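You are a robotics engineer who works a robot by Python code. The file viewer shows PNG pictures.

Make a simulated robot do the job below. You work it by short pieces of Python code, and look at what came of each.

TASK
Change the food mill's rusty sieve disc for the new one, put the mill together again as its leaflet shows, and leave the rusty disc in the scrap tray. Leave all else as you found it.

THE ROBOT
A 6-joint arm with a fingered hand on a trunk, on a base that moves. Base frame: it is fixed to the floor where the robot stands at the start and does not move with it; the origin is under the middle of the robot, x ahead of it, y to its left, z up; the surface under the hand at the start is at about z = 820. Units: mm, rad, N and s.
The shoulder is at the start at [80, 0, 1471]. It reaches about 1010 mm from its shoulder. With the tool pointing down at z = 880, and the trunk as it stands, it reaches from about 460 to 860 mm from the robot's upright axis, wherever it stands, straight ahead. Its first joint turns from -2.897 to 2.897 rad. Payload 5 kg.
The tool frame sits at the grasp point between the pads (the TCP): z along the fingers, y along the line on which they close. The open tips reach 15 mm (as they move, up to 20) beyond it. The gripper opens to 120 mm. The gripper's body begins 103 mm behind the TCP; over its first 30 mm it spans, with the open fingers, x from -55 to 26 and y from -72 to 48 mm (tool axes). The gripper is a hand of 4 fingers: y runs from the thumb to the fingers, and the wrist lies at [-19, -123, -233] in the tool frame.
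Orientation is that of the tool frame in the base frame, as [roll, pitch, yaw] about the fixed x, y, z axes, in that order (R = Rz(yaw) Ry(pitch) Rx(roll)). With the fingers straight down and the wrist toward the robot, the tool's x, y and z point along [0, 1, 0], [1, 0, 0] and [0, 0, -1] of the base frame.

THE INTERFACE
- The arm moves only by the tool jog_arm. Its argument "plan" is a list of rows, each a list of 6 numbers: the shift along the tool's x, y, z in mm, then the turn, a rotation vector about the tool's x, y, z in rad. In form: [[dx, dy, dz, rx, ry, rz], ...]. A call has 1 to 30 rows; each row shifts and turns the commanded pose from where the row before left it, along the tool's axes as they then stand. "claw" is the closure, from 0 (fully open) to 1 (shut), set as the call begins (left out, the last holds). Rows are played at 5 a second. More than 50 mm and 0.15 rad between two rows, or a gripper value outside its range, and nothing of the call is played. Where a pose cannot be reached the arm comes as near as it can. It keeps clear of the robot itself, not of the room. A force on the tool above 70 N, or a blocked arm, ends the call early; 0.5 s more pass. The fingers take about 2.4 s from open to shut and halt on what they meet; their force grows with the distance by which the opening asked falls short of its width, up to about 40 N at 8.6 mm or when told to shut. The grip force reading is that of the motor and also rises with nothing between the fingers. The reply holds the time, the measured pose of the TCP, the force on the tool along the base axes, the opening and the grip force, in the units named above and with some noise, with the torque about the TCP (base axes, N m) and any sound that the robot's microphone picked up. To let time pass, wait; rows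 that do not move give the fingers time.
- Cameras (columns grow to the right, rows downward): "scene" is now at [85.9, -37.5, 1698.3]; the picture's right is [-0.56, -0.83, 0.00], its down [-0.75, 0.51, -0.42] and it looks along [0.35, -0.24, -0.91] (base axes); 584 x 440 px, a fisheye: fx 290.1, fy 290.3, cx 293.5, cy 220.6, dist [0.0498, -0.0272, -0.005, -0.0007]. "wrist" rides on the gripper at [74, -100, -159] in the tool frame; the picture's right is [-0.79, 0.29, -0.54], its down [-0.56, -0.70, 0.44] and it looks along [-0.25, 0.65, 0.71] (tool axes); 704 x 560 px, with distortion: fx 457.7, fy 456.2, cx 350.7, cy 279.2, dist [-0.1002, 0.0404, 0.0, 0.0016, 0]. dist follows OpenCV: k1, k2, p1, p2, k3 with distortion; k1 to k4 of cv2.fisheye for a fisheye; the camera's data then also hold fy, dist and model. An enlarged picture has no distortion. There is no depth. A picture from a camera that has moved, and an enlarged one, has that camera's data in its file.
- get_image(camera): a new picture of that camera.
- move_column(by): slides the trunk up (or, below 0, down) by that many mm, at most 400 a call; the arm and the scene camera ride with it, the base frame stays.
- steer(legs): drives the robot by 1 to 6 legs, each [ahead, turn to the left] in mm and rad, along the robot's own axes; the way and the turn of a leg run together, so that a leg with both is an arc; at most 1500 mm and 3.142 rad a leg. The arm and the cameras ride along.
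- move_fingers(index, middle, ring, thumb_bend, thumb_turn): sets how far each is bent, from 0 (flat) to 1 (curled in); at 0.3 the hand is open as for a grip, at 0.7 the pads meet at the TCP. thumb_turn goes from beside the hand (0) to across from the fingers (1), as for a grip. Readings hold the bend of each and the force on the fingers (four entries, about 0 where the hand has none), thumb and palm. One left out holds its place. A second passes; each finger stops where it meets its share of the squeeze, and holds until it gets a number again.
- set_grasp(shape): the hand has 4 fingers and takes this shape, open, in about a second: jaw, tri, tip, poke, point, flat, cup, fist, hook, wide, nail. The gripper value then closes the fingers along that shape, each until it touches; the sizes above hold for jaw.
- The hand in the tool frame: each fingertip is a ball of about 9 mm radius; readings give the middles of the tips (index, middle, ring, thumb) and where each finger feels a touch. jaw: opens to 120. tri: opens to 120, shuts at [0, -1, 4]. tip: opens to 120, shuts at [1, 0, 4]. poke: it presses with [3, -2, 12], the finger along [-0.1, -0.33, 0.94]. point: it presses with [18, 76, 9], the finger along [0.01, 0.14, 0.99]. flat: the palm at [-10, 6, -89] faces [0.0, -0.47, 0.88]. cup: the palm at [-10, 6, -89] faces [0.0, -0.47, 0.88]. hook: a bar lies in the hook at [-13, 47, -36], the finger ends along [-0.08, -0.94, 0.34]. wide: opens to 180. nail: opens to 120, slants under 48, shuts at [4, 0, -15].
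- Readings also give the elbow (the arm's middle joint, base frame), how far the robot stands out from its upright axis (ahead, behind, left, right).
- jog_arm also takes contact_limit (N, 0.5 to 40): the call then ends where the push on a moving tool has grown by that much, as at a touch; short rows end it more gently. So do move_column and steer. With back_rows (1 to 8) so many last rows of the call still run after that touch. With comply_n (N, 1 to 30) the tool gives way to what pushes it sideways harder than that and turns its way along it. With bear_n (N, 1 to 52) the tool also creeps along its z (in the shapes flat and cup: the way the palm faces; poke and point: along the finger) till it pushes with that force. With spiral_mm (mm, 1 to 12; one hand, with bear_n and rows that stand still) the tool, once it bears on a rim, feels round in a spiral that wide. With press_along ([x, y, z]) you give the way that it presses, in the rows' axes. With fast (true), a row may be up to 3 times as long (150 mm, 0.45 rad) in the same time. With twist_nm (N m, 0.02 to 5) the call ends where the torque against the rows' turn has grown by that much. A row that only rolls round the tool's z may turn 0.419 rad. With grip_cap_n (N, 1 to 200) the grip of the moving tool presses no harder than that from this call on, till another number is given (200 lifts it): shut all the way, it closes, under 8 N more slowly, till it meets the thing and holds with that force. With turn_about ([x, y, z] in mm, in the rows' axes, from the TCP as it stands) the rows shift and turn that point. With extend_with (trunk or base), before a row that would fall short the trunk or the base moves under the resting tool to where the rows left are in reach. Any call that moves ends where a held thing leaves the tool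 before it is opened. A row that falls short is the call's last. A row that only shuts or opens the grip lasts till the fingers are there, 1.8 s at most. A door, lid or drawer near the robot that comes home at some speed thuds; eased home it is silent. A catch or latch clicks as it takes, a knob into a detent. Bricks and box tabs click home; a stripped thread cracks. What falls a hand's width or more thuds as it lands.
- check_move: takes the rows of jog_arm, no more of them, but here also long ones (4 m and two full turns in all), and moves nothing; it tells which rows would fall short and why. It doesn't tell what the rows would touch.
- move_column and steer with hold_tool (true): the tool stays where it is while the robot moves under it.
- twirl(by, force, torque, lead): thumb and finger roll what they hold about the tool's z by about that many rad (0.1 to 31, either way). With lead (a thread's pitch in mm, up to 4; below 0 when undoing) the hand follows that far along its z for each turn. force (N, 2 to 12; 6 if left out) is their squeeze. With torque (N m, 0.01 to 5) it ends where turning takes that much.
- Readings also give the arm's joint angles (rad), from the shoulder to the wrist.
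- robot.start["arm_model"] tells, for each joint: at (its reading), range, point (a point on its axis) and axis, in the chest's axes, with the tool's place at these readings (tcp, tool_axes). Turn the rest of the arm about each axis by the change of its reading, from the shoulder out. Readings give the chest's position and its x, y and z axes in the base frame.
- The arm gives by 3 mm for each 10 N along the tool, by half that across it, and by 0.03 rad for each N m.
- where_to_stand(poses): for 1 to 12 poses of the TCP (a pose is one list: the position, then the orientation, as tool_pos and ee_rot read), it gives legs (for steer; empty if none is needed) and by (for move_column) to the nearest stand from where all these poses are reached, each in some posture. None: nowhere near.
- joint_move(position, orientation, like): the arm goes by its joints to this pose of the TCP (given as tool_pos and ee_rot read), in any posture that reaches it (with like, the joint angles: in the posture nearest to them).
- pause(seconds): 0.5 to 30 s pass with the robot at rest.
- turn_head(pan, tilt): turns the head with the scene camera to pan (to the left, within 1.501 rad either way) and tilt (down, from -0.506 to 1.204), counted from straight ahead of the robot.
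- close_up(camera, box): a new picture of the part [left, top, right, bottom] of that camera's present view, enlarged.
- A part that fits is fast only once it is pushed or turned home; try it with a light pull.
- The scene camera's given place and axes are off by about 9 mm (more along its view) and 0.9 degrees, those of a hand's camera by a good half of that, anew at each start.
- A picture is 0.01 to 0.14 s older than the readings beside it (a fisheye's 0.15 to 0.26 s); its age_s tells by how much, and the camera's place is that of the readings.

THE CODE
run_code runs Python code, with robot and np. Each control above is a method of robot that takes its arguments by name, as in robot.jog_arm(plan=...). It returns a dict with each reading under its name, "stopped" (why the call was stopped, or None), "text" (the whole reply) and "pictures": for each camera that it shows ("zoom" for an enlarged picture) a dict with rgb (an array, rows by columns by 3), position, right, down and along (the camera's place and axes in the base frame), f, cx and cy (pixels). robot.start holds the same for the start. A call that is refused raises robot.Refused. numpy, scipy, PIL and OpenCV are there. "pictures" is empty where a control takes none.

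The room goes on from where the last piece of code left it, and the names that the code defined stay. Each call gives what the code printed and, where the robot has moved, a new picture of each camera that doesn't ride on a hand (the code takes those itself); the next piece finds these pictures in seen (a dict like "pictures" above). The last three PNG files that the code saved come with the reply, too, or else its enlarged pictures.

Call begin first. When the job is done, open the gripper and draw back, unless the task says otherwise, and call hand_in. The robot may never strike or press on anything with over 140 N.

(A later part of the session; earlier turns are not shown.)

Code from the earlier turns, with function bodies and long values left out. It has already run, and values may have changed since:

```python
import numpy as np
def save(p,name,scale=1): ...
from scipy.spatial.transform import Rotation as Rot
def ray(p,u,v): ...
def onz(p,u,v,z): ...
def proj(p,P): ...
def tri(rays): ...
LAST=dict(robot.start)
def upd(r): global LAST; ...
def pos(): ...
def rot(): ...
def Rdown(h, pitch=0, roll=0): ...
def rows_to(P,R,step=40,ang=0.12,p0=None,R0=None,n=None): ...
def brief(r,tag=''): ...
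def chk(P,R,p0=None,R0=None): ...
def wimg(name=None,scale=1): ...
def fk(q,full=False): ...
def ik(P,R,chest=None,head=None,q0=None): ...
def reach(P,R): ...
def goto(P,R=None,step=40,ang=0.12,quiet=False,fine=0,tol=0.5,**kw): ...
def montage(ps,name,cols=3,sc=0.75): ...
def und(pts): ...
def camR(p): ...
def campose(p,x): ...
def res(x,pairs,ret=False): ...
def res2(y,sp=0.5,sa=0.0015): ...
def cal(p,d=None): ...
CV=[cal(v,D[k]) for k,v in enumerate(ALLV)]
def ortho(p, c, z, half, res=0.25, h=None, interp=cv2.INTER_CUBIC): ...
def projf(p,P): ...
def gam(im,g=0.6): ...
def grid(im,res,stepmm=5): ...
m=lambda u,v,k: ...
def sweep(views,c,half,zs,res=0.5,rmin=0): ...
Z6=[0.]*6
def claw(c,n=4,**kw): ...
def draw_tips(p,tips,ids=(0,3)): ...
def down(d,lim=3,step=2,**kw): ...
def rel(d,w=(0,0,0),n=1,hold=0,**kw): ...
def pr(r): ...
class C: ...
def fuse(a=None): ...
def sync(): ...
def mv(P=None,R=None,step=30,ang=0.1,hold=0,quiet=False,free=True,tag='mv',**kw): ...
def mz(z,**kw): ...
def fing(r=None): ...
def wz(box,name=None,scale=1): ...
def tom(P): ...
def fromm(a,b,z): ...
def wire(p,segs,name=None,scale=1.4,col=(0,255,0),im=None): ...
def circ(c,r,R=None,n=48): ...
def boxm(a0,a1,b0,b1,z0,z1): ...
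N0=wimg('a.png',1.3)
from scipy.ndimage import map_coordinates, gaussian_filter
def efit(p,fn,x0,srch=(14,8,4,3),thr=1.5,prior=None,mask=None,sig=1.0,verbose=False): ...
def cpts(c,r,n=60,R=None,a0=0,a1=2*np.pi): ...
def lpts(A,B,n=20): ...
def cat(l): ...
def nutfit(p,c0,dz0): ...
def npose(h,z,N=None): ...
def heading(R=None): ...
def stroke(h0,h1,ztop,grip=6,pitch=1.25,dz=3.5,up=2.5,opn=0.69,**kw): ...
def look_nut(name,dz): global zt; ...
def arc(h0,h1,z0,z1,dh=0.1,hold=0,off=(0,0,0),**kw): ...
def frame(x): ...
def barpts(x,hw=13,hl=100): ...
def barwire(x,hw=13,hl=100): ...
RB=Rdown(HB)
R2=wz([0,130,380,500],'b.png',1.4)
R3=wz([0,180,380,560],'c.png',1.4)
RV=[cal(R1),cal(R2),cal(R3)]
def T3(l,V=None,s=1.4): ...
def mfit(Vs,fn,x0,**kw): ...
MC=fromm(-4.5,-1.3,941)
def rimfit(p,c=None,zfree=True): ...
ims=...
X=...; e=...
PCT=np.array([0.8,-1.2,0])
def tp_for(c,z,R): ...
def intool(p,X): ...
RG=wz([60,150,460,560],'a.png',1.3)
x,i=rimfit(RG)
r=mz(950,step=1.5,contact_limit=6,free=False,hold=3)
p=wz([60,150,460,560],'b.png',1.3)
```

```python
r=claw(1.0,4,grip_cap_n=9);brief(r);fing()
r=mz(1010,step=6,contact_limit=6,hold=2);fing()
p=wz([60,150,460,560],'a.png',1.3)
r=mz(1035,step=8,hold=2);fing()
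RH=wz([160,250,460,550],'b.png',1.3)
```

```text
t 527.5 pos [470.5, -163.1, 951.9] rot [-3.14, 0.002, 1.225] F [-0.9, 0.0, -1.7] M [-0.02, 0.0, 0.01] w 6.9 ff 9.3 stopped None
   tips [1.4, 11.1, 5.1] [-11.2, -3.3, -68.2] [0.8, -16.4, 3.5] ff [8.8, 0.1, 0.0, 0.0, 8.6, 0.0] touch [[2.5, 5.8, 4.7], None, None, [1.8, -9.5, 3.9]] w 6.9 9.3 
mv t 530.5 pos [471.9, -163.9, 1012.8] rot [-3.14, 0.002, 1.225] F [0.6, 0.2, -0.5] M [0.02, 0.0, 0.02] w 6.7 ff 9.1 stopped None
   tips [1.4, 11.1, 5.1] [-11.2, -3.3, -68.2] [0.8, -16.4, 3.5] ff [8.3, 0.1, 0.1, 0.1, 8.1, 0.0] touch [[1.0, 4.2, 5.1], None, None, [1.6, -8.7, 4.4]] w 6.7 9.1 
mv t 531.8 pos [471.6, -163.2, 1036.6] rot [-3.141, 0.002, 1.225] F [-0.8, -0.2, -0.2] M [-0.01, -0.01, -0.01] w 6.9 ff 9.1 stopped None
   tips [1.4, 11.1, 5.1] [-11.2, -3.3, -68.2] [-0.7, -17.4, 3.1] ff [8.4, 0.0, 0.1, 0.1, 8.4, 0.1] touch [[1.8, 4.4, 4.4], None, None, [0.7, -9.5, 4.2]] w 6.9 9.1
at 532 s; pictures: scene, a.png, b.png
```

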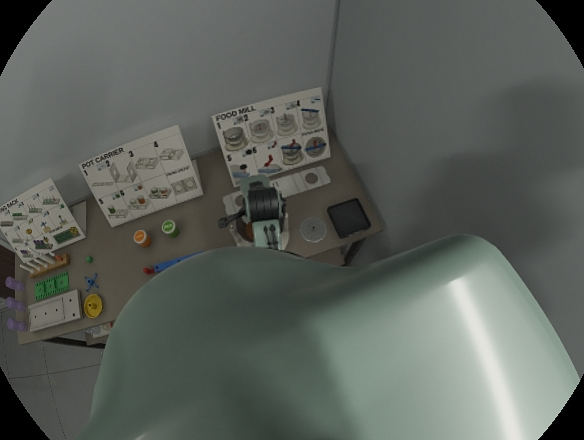

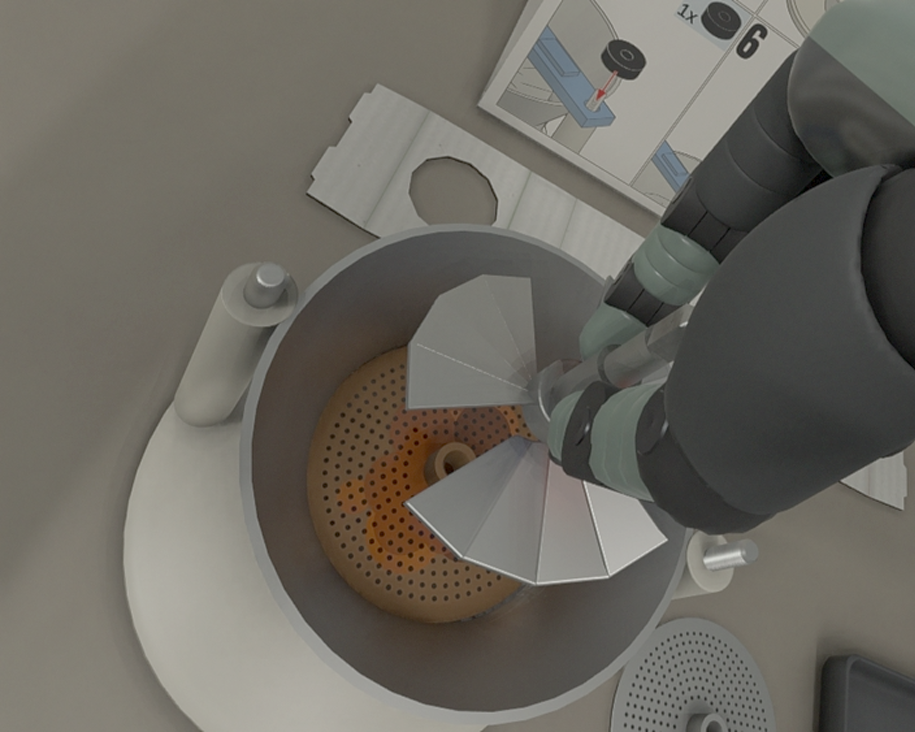

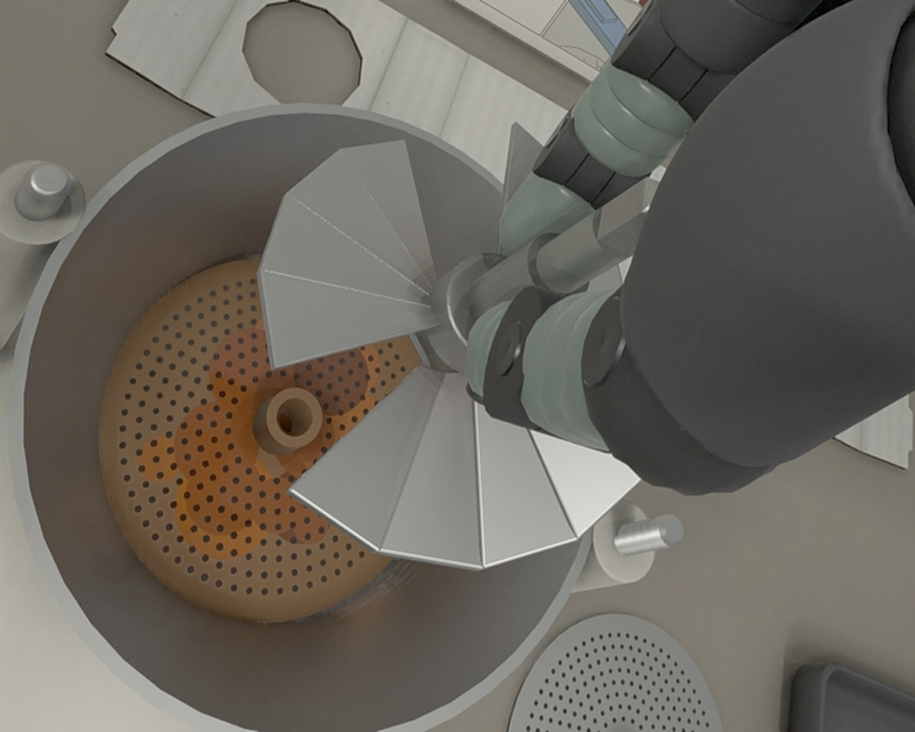

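```python
mv(fromm(90,195,1035),RB,step=15)
mz(890,step=12,hold=1);fing()
p=wimg('a.png',1.3)
r=mz(870,step=4,contact_limit=3)
r=mz(850,step=1,contact_limit=2.5,free=False);fing()
p=wz([160,250,460,550],'b.png',1.3)
```

```text
mv t 535.4 pos [614.9, -0.4, 1037.3] rot [-3.14, -0.003, 1.232] F [0.0, -0.8, -0.1] M [0.01, 0.0, 0.02] w 6.1 ff 9.1 stopped None
mv t 538.6 pos [614.3, 1.3, 890.3] rot [-3.14, -0.005, 1.234] F [-0.2, 0.1, -0.5] M [-0.01, 0.02, -0.01] w 7.5 ff 8.8 stopped None
   tips [2.7, 11.4, 5.2] [-11.2, -3.3, -68.2] [1.8, -16.9, 3.2] ff [8.1, 0.0, 0.0, 0.0, 7.9, 0.0] touch [[1.8, 4.6, 6.0], None, None, [1.7, -9.1, 4.3]] w 7.5 8.8 
mv t 540.3 pos [614.6, -0.4, 872.7] rot [-3.14, -0.003, 1.234] F [-0.3, 0.3, 0.0] M [0.05, 0.01, -0.04] w 7.5 ff 8.7 stopped None
mv t 543.6 pos [614.6, 1.3, 860.5] rot [-3.14, -0.003, 1.234] F [-0.3, -0.1, 0.2] M [-0.01, -0.06, -0.01] w 7.5 ff 8.9 stopped stopped in row 14: the force on the tool changed by as much as was asked; the commanded pose now lies on the row's line, as far along as the tool got
   tips [2.7, 11.4, 5.2] [-11.2, -3.3, -68.2] [0.0, -16.6, 3.0] ff [8.4, 0.1, 0.0, 0.0, 8.3, 0.1] touch [[2.0, 4.9, 5.0], None, None, [1.6, -8.3, 2.9]] w 7.5 8.9
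at 544 s; pictures: scene, a.png, b.png
```

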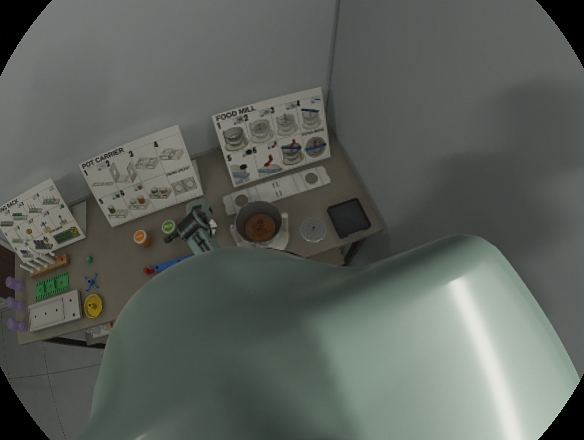

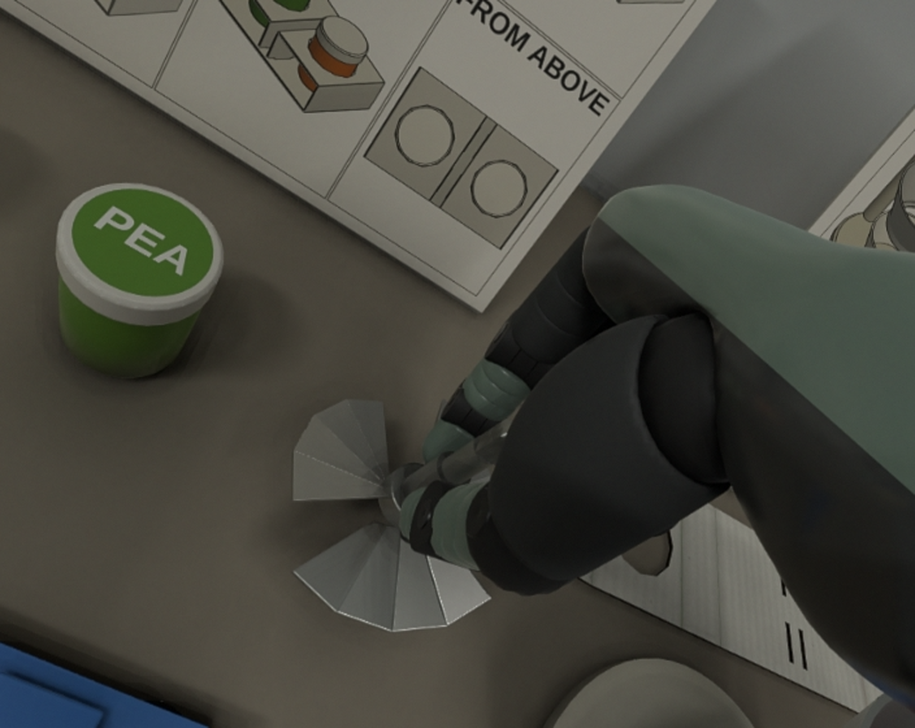

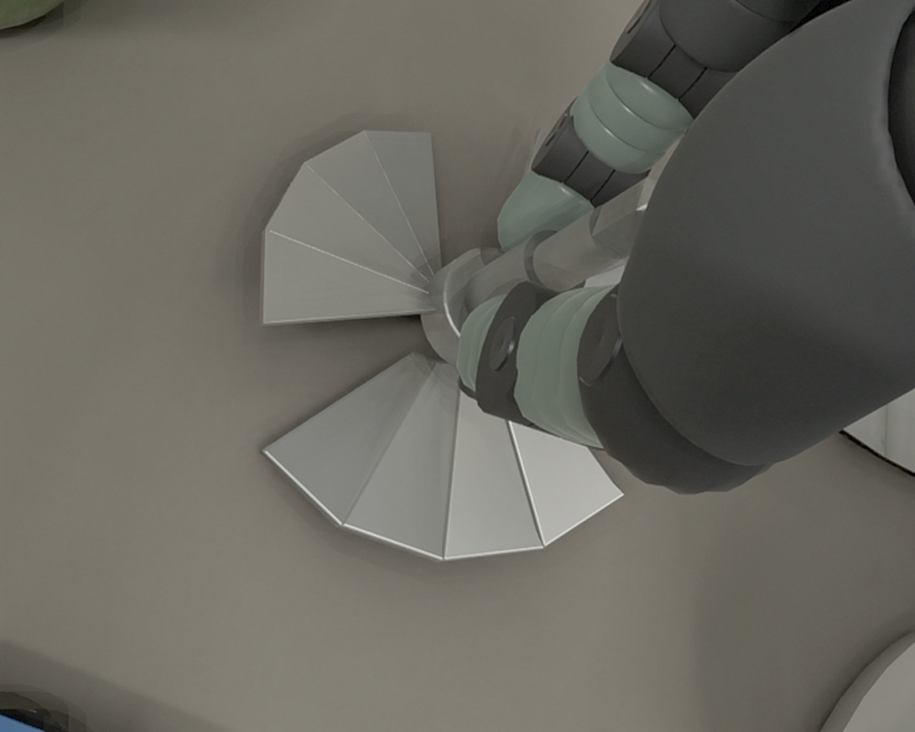

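```python
r=claw(0.85,4);brief(r);fing()
r=claw(0.7,4);fing()
p=wz([160,250,460,550],'a.png',1.2)
mz(935,step=8,contact_limit=3);fing()
mv(fromm(55,160,950),RB,hold=1)
ROT1=wz([120,220,420,520],'b.png',1.3)
```

```text
t 545.6 pos [613.5, -0.5, 859.8] rot [-3.14, -0.005, 1.234] F [-0.7, -0.4, -0.8] M [0.03, 0.01, 0.0] w 19.6 ff 0.1 stopped None
   tips [2.0, 18.3, 5.5] [-10.9, -5.2, -55.1] [-0.1, -18.9, 4.6] ff [0.0, 0.0, 0.0, 0.0, 0.1, 0.1] touch None w 19.6 0.1 
   tips [1.4, 27.4, 4.6] [-11.4, -4.4, -55.9] [0.0, -27.8, 3.5] ff [0.0, 0.1, 0.1, 0.1, 0.1, 0.0] touch None w 35.5 0.0 
mv t 550.4 pos [613.0, 0.4, 933.6] rot [-3.14, -0.005, 1.232] F [0.2, -0.1, 0.3] M [0.01, -0.01, 0.02] w 35.5 ff 0.0 stopped None
   tips [1.4, 27.4, 4.6] [-11.4, -4.4, -55.9] [0.0, -27.8, 3.5] ff [0.0, 0.0, 0.0, 0.1, 0.0, 0.0] touch None w 35.5 0.0 
mv t 551.3 pos [573.0, -23.6, 948.4] rot [-3.137, 0.003, 1.226] F [0.4, -0.9, -0.1] M [0.01, 0.06, -0.01] w 35.5 ff 0.0 stopped None
at 551 s; pictures: scene, a.png, b.png
```

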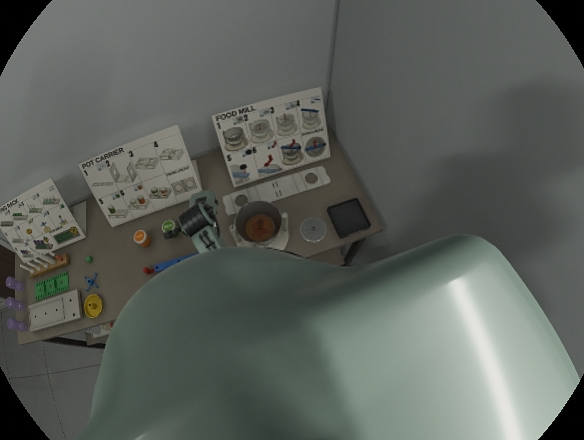

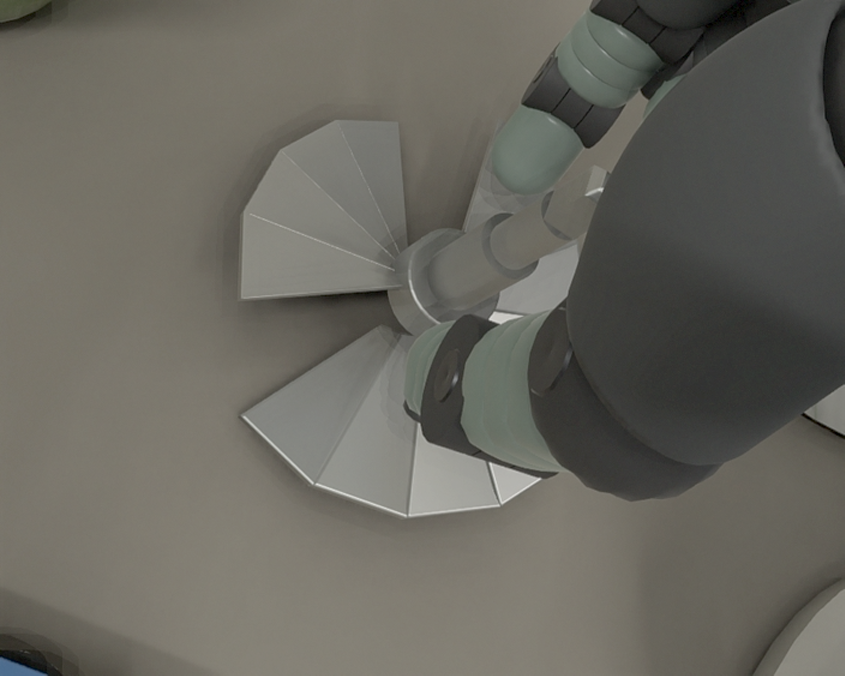

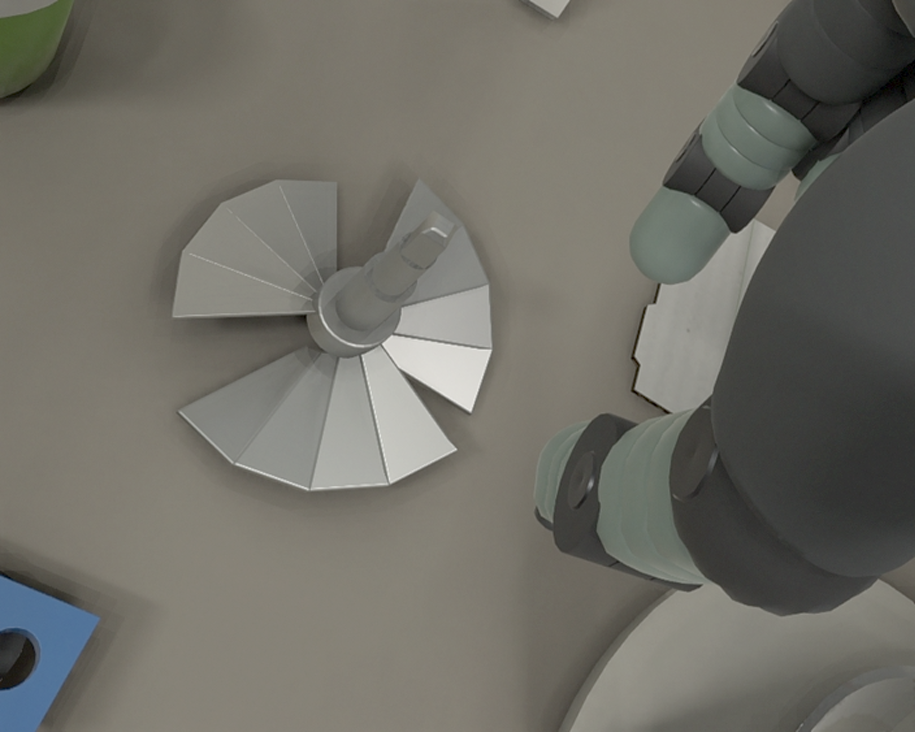

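```python
mz(1015,step=20)
mv(fromm(-35,-40,1005),RB,hold=1)
D1=wz([60,200,380,520],'a.png',1.4)
mv(fromm(-30,-15,990),Rdown(-1.3),hold=1)
D2=wz([60,200,400,540],'b.png',1.4)
for p in (D1,D2):
    x,i=rimfit(p);print(tom(x),i);p['rim']=x
```

```text
mv t 552.5 pos [571.7, -23.6, 1015.1] rot [-3.137, 0.003, 1.226] F [0.4, 0.1, -0.5] M [-0.01, 0.0, -0.01] w 35.5 ff 0.0 stopped None
mv t 554.7 pos [429.0, -191.0, 1005.0] rot [3.141, 0.001, 1.23] F [0.2, 0.4, -0.1] M [-0.01, -0.02, 0.01] w 35.3 ff 0.2 stopped None
mv t 557.1 pos [441.2, -168.2, 990.4] rot [3.141, -0.004, 0.266] F [0.0, 0.2, 0.6] M [-0.03, -0.03, 0.03] w 35.3 ff 0.0 stopped None
[ -4.14  -1.81 940.53] (143, 139, 160)
[ -4.37  -0.58 944.17] (118, 57, 160)
at 557 s; pictures: scene, a.png, b.png
```

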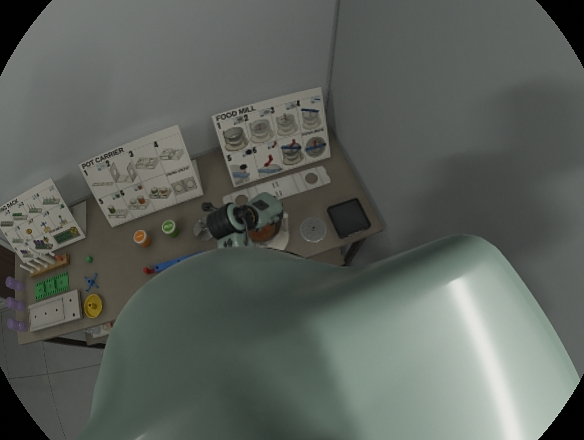

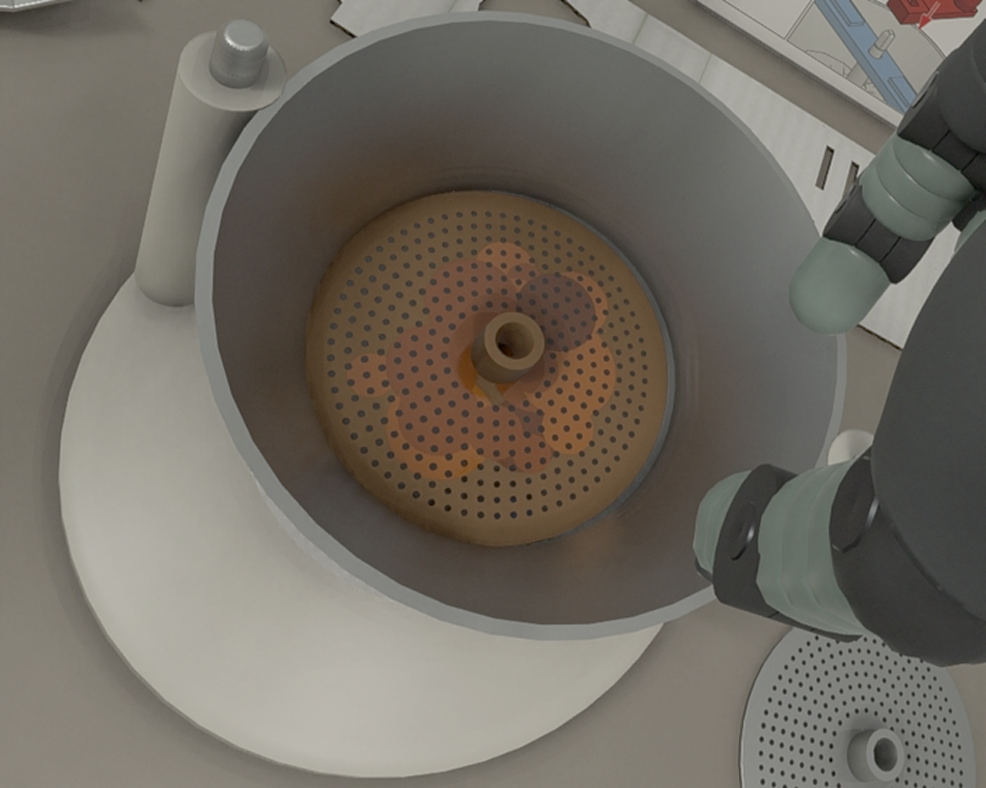

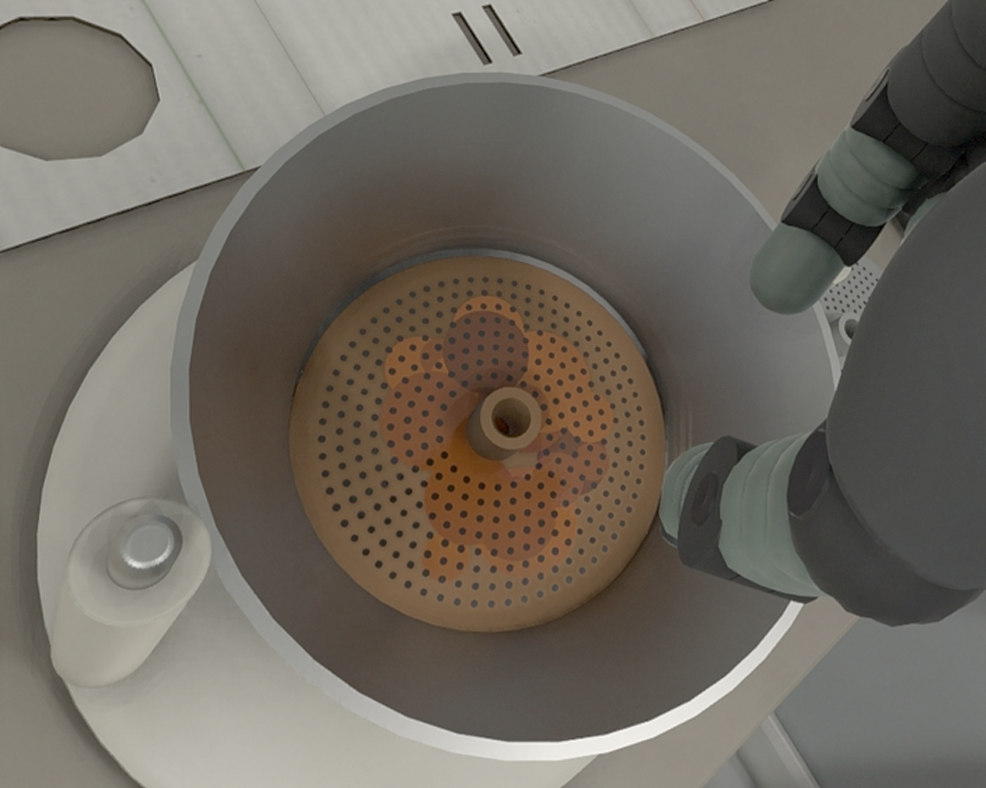

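```python
def coarse(q,fn,x0,rng,stp):
    im=gaussian_filter(gam(q['rgb']).astype(float),(1.2,1.2,0))
    gx=np.gradient(im,axis=1);gy=np.gradient(im,axis=0)
    import itertools
    best=(-1,None)
    for d in itertools.product(*[np.arange(-r,r+1e-6,s) for r,s in zip(rng,stp)]):
        x=np.array(x0,float);x[:len(d)]+=d
        P,T=fn(x);uv=projf(q,P);t=projf(q,P+0.1*T)-uv;t/=np.linalg.norm(t,axis=1)[:,None]
        u=np.round(uv[:,0]).astype(int);v=np.round(uv[:,1]).astype(int);ok=(u>=0)&(u<im.shape[1])&(v>=0)&(v<im.shape[0])
        g=np.linalg.norm(-gx[v[ok],u[ok]]*t[ok,1:2]+gy[v[ok],u[ok]]*t[ok,0:1],axis=1)
        s=np.minimum(g,6).sum()
        if s>best[0]: best=(s,x)
    return best[1]
rimfn=lambda x:cat([cpts(x,76.7,100),cpts(x,79.8,100)])
def rimfit(p,c=None):
    q=cal(p);c=MC if c is None else c
    x=coarse(q,rimfn,c,(4,4,3),(0.8,0.8,1))
    return efit(q,rimfn,x,srch=(3,3),prior=[5,5,3])
def discfn(x):
    R=Rot.from_rotvec([x[4],x[5],0]) if len(x)>4 else Rot.identity()
    c=np.array(x[:3]);h=c+R.apply([0,0,x[3]])
    return cat([cpts(c,50,120,R),cpts(h,8,40,R),cpts(h,5,30,R)])
def discwire(x):
    R=Rot.from_rotvec([x[4],x[5],0]) if len(x)>4 else Rot.identity()
    c=np.array(x[:3]);h=c+R.apply([0,0,x[3]]);return [circ(c,50,R),circ(h,8,R),circ(h,5,R),circ(c,8,R)]
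ims=[]
for p in (D1,D2):
    xr,i=rimfit(p);print('rim',tom(xr),i);p['rim']=xr
    q=cal(p);x=coarse(q,discfn,np.r_[xr[:2],894,12],(1,1,3,3),(1,1,1,1));x,i=efit(q,discfn,x,srch=(4,3,3),prior=[5,5,5,5]);print('disc',tom(x[:3]),x[3],i,'rel rim',x[:3]-xr)
    ims.append(wire(q,discwire(x)+[circ(xr,76.7)],scale=1.2))
q=cal(D1);x=coarse(q,discfn,[383.8,-330.4,821,12],(3,3,3,2),(1,1,1,1));x,i=efit(q,discfn,x,srch=(4,3,3),prior=[5,5,5,5]);print('new',x,i)
montage(ims,'a.png',cols=2,sc=1)
```

```text
rim [ -4.12  -1.81 940.51] (176, 164, 200)
disc [ -5.73  -0.19 893.22] 11.324646614930199 (187, 145, 190) rel rim [ -1.11   2.   -47.29]
rim [ -5.49  -3.74 940.82] (172, 164, 200)
disc [ -6.75  -2.39 892.93] 10.971194660774275 (186, 153, 190) rel rim [ -0.84   1.65 -47.89]
new [ 383.59 -331.06  819.11   12.23] (116, 107, 190)
at 557 s; pictures: a.png
```

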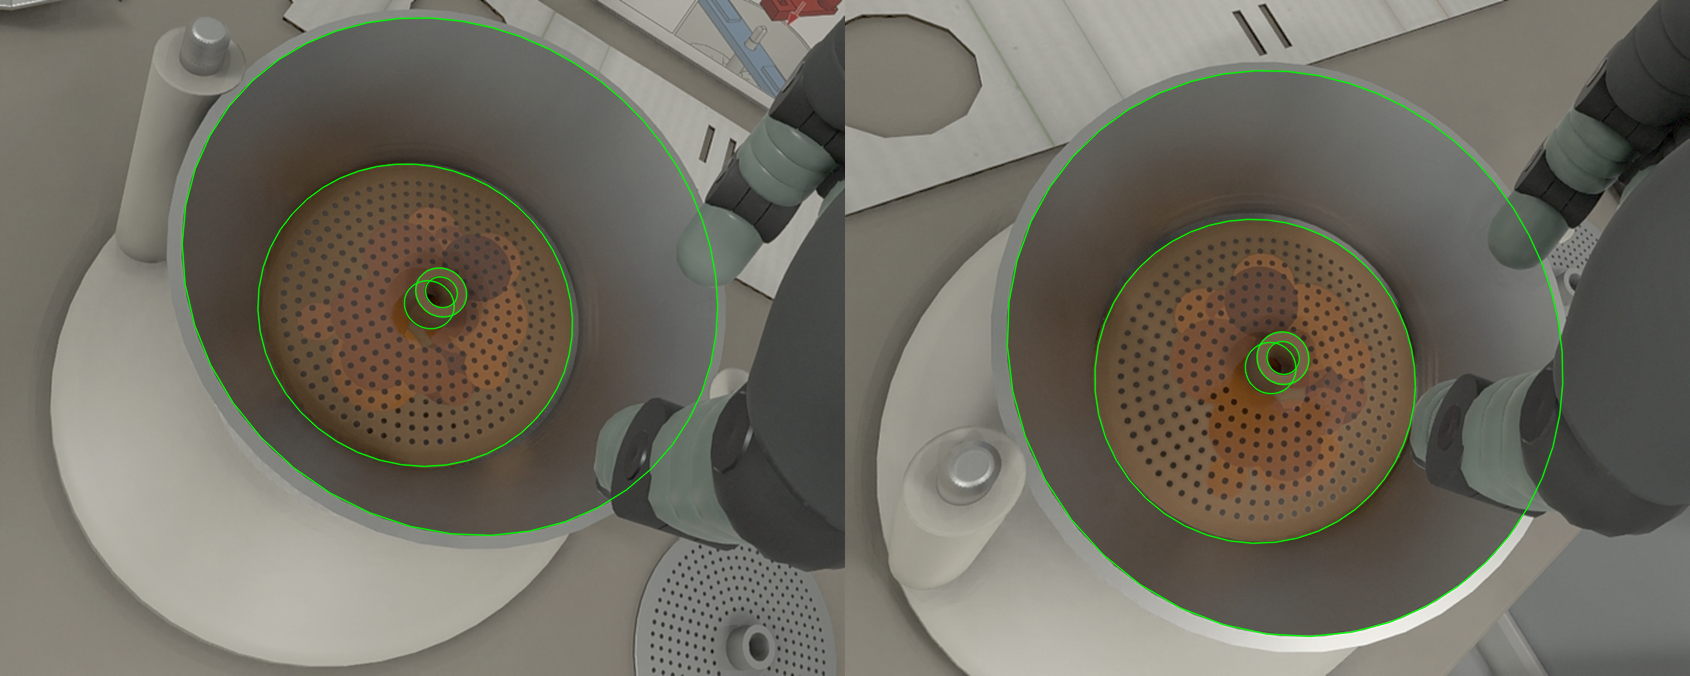

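```python
mv(fromm(-5,-1,1000),RB)
upd(robot.set_grasp(shape='nail'));r=claw(0.76,6);fing()
DC=np.r_[MC[:2]+[-1,1.8],893]
PN=np.array([3.2,-0.8,0])
def tpn(c,z,R): return np.r_[np.array(c)[:2],z]-R.apply(PN)
mv(tpn(DC,950,RB),RB,step=15,contact_limit=4)
mv(tpn(DC,915,RB),RB,step=6,contact_limit=3,hold=1);fing()
p=wz([100,180,460,540]);q=cal(p)
x=coarse(q,discfn,np.r_[DC,11.3],(3,3,3),(1,1,1));x,i=efit(q,discfn,x,srch=(4,3,3),prior=[5,5,5,0.3]);print('disc',tom(x[:3]),x[3],i,'tool',intool(p,x[:3]))
wire(q,discwire(x),'a.png',1.5)
```

```text
mv t 559.5 pos [469.6, -161.8, 1000.6] rot [3.141, 0.001, 1.232] F [0.3, 0.1, 0.9] M [-0.01, 0.01, 0.02] w 35.3 ff 0.0 stopped None
   tips [4.1, 23.6, -14.8] [-11.4, -4.4, -55.9] [3.0, -24.9, -16.6] ff [0.0, 0.0, 0.1, 0.0, 0.0, 0.0] touch None w 29.1 0.1 
mv t 566.1 pos [470.4, -163.4, 950.2] rot [3.142, 0.0, 1.228] F [-0.4, 0.0, 0.3] M [0.03, 0.01, 0.02] w 29.1 ff 0.0 stopped None
mv t 567.9 pos [469.2, -164.7, 914.2] rot [3.142, 0.0, 1.228] F [0.3, 0.7, 0.9] M [0.0, -0.02, 0.02] w 29.1 ff 0.1 stopped None
   tips [4.1, 23.6, -14.8] [-11.4, -4.4, -55.9] [3.0, -24.9, -16.6] ff [0.0, 0.0, 0.1, 0.0, 0.0, 0.1] touch None w 29.1 0.1 
disc [ -3.53  -1.2  894.06] 10.25747070417195 (154, 105, 190) tool [ 2.88  1.19 20.14]
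at 568 s; pictures: scene, a.png
```

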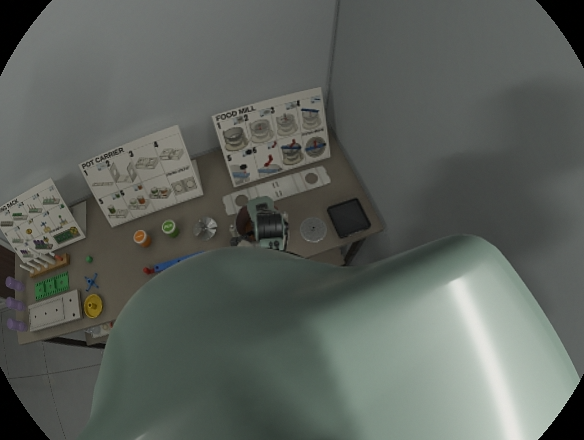

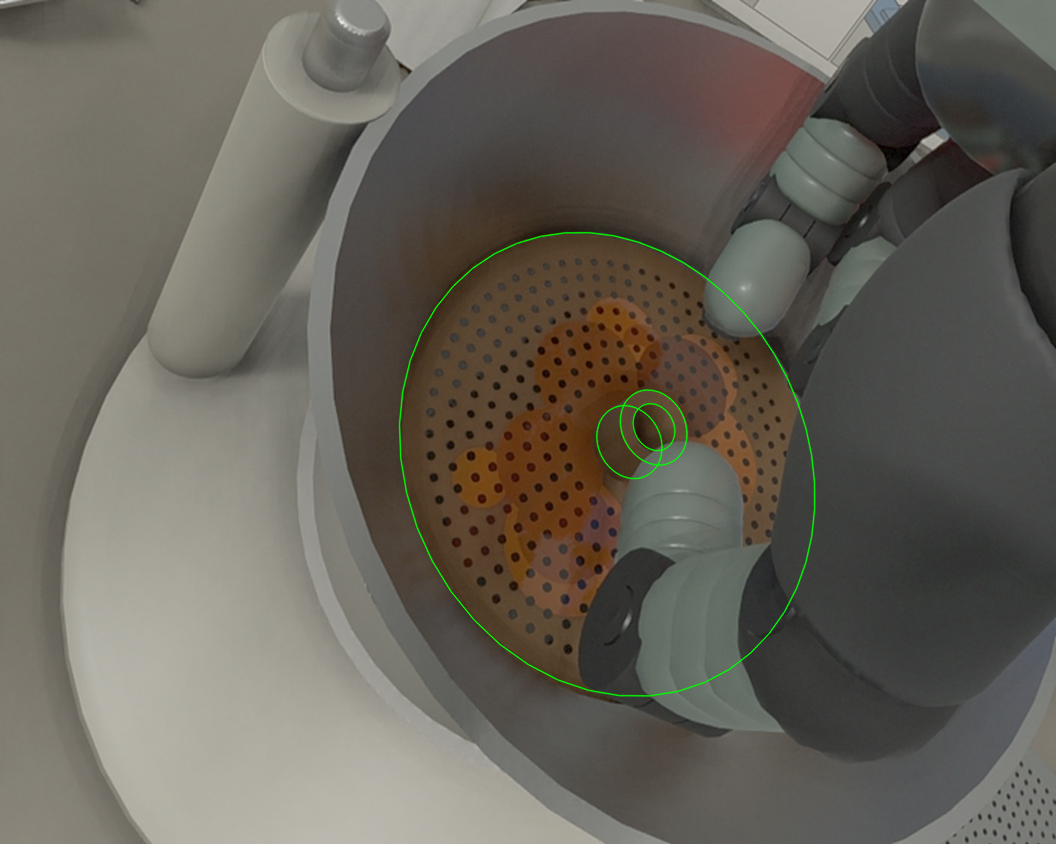

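```python
mv(C.p+RB.apply([0,1.2,0])+[0,0,-12],step=3,contact_limit=2.5);fing()
r=mz(882,step=1,contact_limit=2.5,free=False);fing()
r=upd(robot.pause(seconds=0.5));fing();print(r['mean force'])
p=wz([200,240,460,500],'a.png',1.4)
```

```text
mv t 569.2 pos [471.0, -164.0, 902.4] rot [3.142, 0.0, 1.228] F [-0.4, -0.8, 0.7] M [0.02, 0.0, -0.01] w 29.1 ff 0.2 stopped None
   tips [4.1, 23.6, -14.8] [-11.4, -4.4, -55.9] [3.0, -24.9, -16.6] ff [0.0, 0.0, 0.1, 0.0, 0.0, 0.1] touch None w 29.1 0.2 
mv t 572.1 pos [470.6, -165.8, 893.9] rot [3.142, 0.0, 1.228] F [0.5, 0.0, 0.3] M [0.01, 0.01, 0.0] w 28.9 ff 0.1 stopped stopped in row 12: the force on the tool changed by as much as was asked; the commanded pose now lies on the row's line, as far along as the tool got
   tips [4.1, 23.6, -14.8] [-11.4, -4.4, -55.9] [3.4, -23.3, -17.5] ff [0.3, 0.0, 0.0, 0.0, 1.0, 0.1] touch [[5.8, 67.9, -40.8], None, None, [-1.6, -59.1, -17.9]] w 28.9 0.1 
   tips [4.1, 23.6, -14.8] [-11.4, -4.4, -55.9] [2.1, -24.1, -16.1] ff [0.6, 0.0, 0.0, 0.1, 1.0, 0.0] touch [[5.9, 67.7, -41.1], None, None, [-1.9, -58.9, -17.8]] w 28.4 0.0 
[-0.03, 0.54, 0.37]
at 573 s; pictures: scene, a.png
```

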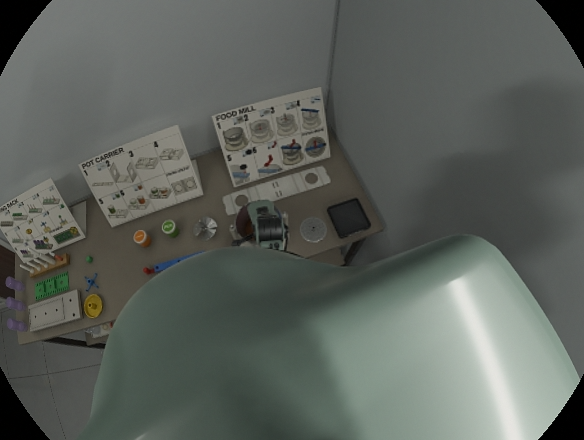

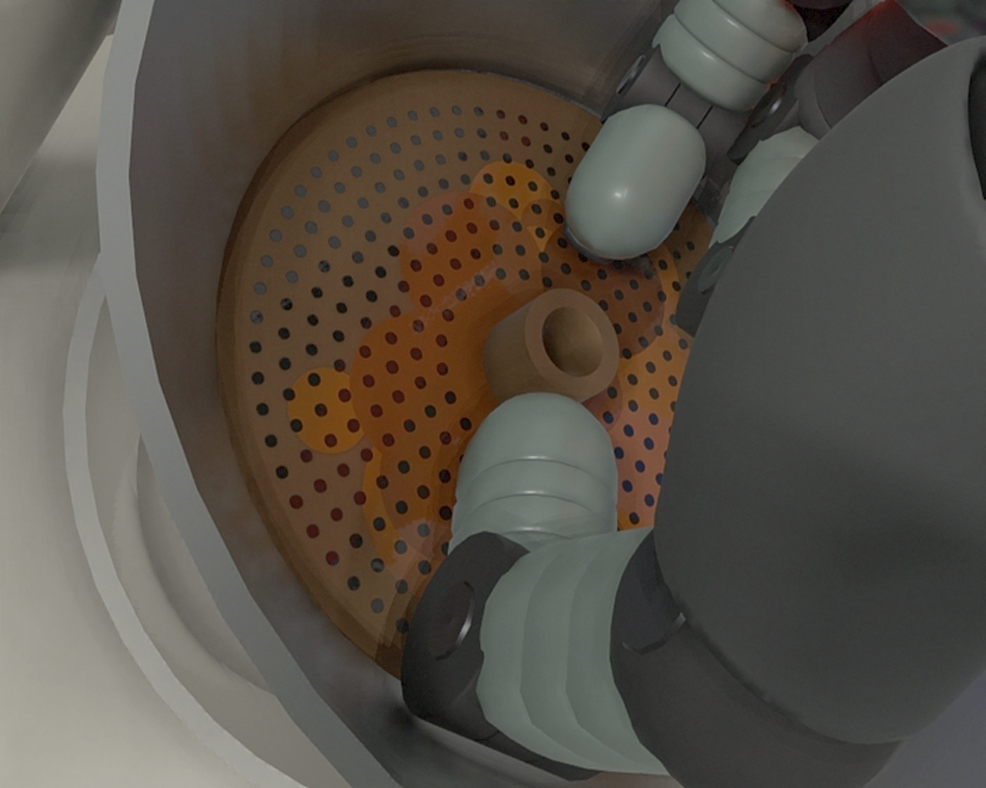

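```python
mz(897,free=False)
r=claw(0.825,4,grip_cap_n=5);fing()
r=mz(882,step=1,contact_limit=2.5,free=False);fing()
r=upd(robot.pause(seconds=0.5));fing();print(r['mean force'])
p=wz([200,240,460,500],'a.png',1.4)
```

```text
mv t 573.3 pos [470.0, -164.8, 896.2] rot [3.142, 0.0, 1.228] F [0.7, 0.6, 0.1] M [0.03, 0.03, 0.02] w 29.6 ff 0.0 stopped None
   tips [3.8, 19.8, -15.9] [-12.3, -4.2, -56.1] [2.7, -21.1, -17.4] ff [0.0, 0.1, 0.1, 0.0, 0.1, 0.1] touch None w 21.8 0.0 
mv t 577.3 pos [471.0, -165.7, 891.6] rot [3.14, 0.0, 1.228] F [0.1, 0.3, 1.9] M [0.0, -0.02, 0.02] w 21.5 ff 0.0 stopped stopped in row 10: the force on the tool changed by as much as was asked; the commanded pose now lies on the row's line, as far along as the tool got
   tips [3.8, 19.8, -15.9] [-12.3, -4.2, -56.1] [2.7, -21.1, -17.4] ff [2.0, 0.1, 0.0, 0.1, 0.1, 0.0] touch [[8.8, 13.8, -5.7], None, None, None] w 21.5 0.0 
   tips [3.8, 19.8, -15.9] [-12.3, -4.2, -56.1] [2.7, -21.1, -17.4] ff [2.2, 0.0, 0.1, 0.0, 0.1, 0.0] touch [[8.6, 13.9, -5.2], None, None, None] w 21.5 0.0 
[0.2, 0.26, 2.11]
at 578 s; pictures: scene, a.png
```

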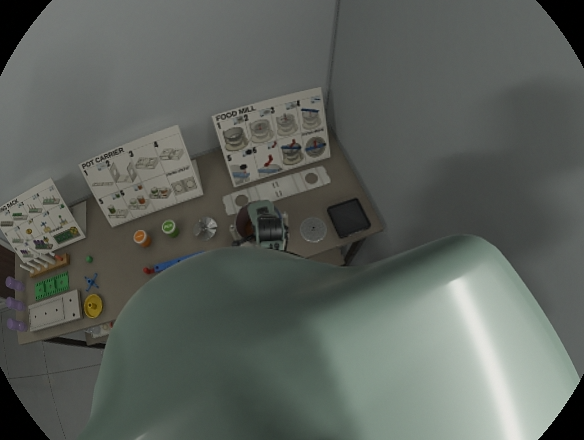

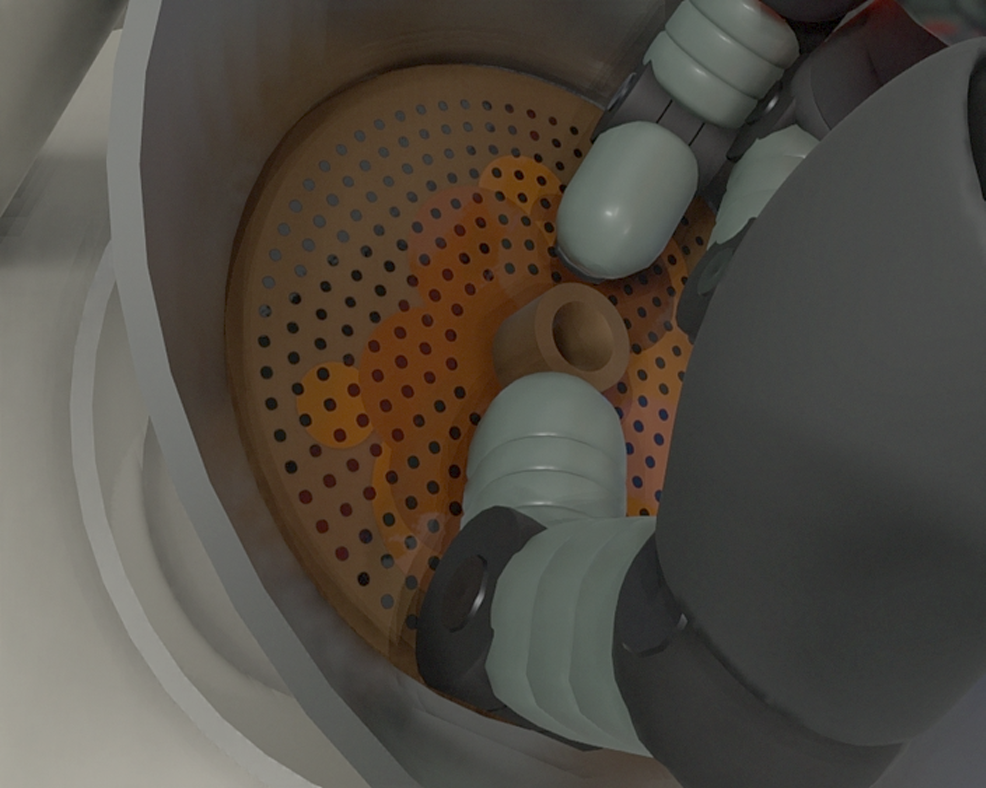

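```python
r=upd(robot.jog_arm(plan=[Z6]*6,claw=1.0,grip_cap_n=8,bear_n=3));brief(r);fing();print(r.get('mean force'))
p=wz([200,240,460,500],'a.png',1.2)
C.p[2]=pos()[2]
r=mz(C.p[2]+8,step=2,free=False,hold=3,contact_limit=8);fing();print(r.get('mean force'))
p=wz([200,240,460,500],'b.png',1.2)
```

```text
t 580.3 pos [470.2, -164.3, 890.1] rot [3.14, 0.0, 1.228] F [-0.3, -0.9, 4.1] M [-0.01, -0.04, -0.02] w 11.2 ff 8.2 stopped None
   tips [4.7, 11.9, -15.9] [-12.1, -2.0, -68.7] [3.7, -17.6, -16.8] ff [7.5, 0.1, 0.0, 0.0, 7.0, 0.0] touch [[5.2, 6.9, -12.3], None, None, [3.0, -9.8, -15.4]] w 11.2 8.2 
[-0.13, 0.17, 3.1]
mv t 581.9 pos [470.4, -164.0, 897.4] rot [3.142, 0.0, 1.228] F [-0.6, 0.4, -1.2] M [0.01, 0.01, -0.01] w 9.2 ff 7.6 stopped None
   tips [4.5, 11.8, -14.5] [-12.1, -2.0, -68.7] [3.1, -17.6, -17.2] ff [6.9, 0.0, 0.1, 0.1, 6.5, 0.0] touch [[5.8, 4.8, -14.1], None, None, [3.4, -9.2, -15.9]] w 9.2 7.6 
[0.15, -0.5, -0.8]
at 582 s; pictures: scene, a.png, b.png
```

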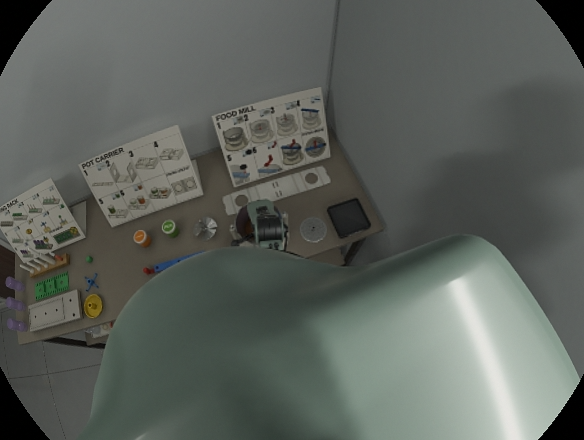

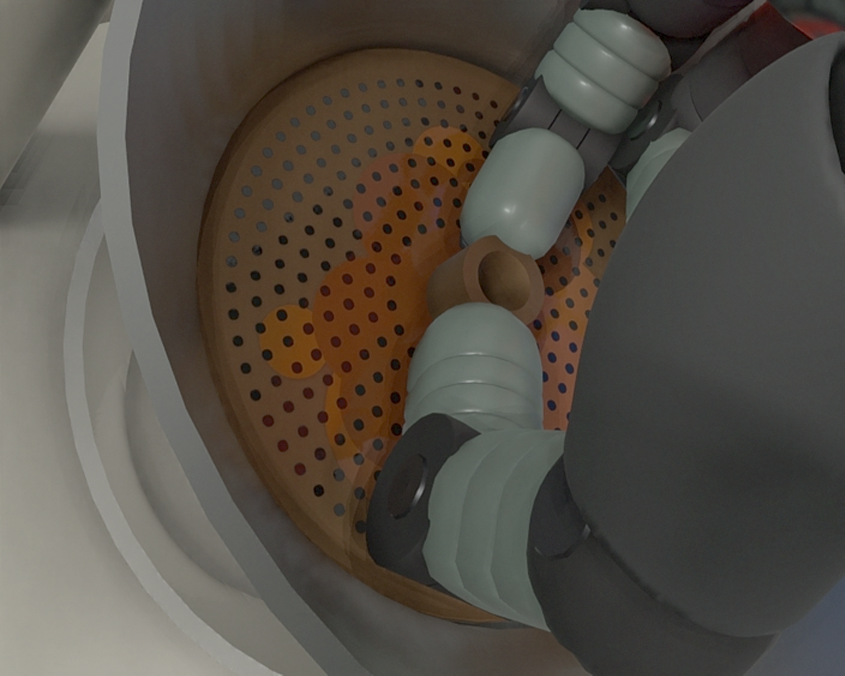

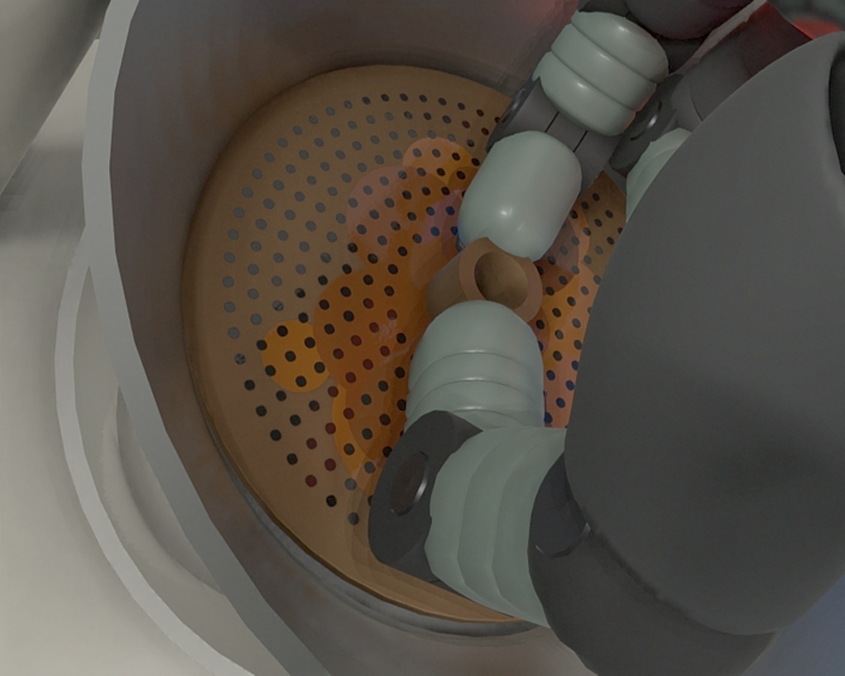

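```python
def held_disc(name=None,x0=None,box=[170,200,480,530],rng=(2,2,3,0,0.16,0.16)):
    p=wz(box);q=cal(p)
    if x0 is None: x0=np.r_[p['tp']+p['tR'].apply([3.5,-2,-4]),11.3,0,0]
    x=coarse(q,discfn,x0,rng,(2,2,1.5,1,0.04,0.04))
    x,i=efit(q,discfn,x,srch=(8,5,3,3),prior=[5,5,5,0.3,0.2,0.2])
    n=Rot.from_rotvec([x[4],x[5],0]).apply([0,0,1]);print('disc tool',intool(p,x[:3]),'normal(tool)',p['tR'].inv().apply(n),'h %.1f'%x[3],i)
    if name: wire(q,discwire(x),name,1.2)
    return p,x
r=mz(C.p[2]+8,step=4,free=False,hold=2);fing()
p,x=held_disc('a.png')
r=upd(robot.pause(seconds=6));fing();print(r['mean force'])
p,x=held_disc('b.png')
```

```text
mv t 582.9 pos [470.6, -164.3, 904.2] rot [3.142, 0.0, 1.228] F [0.3, 0.5, -1.8] M [0.05, 0.0, -0.03] w 9.1 ff 7.5 stopped None
   tips [4.5, 11.8, -14.5] [-12.1, -2.0, -68.7] [3.1, -17.6, -17.2] ff [6.8, 0.1, 0.0, 0.0, 6.8, 0.0] touch [[4.7, 5.0, -14.7], None, None, [3.6, -10.0, -16.2]] w 9.1 7.5 
disc tool [ 3.24 -2.9  -8.17] normal(tool) [ 0.07 -0.02 -1.  ] h 11.1 (127, 80, 190)
   tips [4.5, 11.8, -14.5] [-12.1, -2.0, -68.7] [4.1, -18.1, -16.3] ff [6.4, 0.1, 0.0, 0.0, 6.4, 0.0] touch [[4.8, 5.0, -13.8], None, None, [4.3, -10.1, -16.3]] w 8.7 8.0 
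[0.04, 0.01, -0.73]
disc tool [ 3.73 -2.96 -5.73] normal(tool) [ 0.03  0.02 -1.  ] h 11.7 (141, 119, 190)
at 589 s; pictures: scene, a.png, b.png
```

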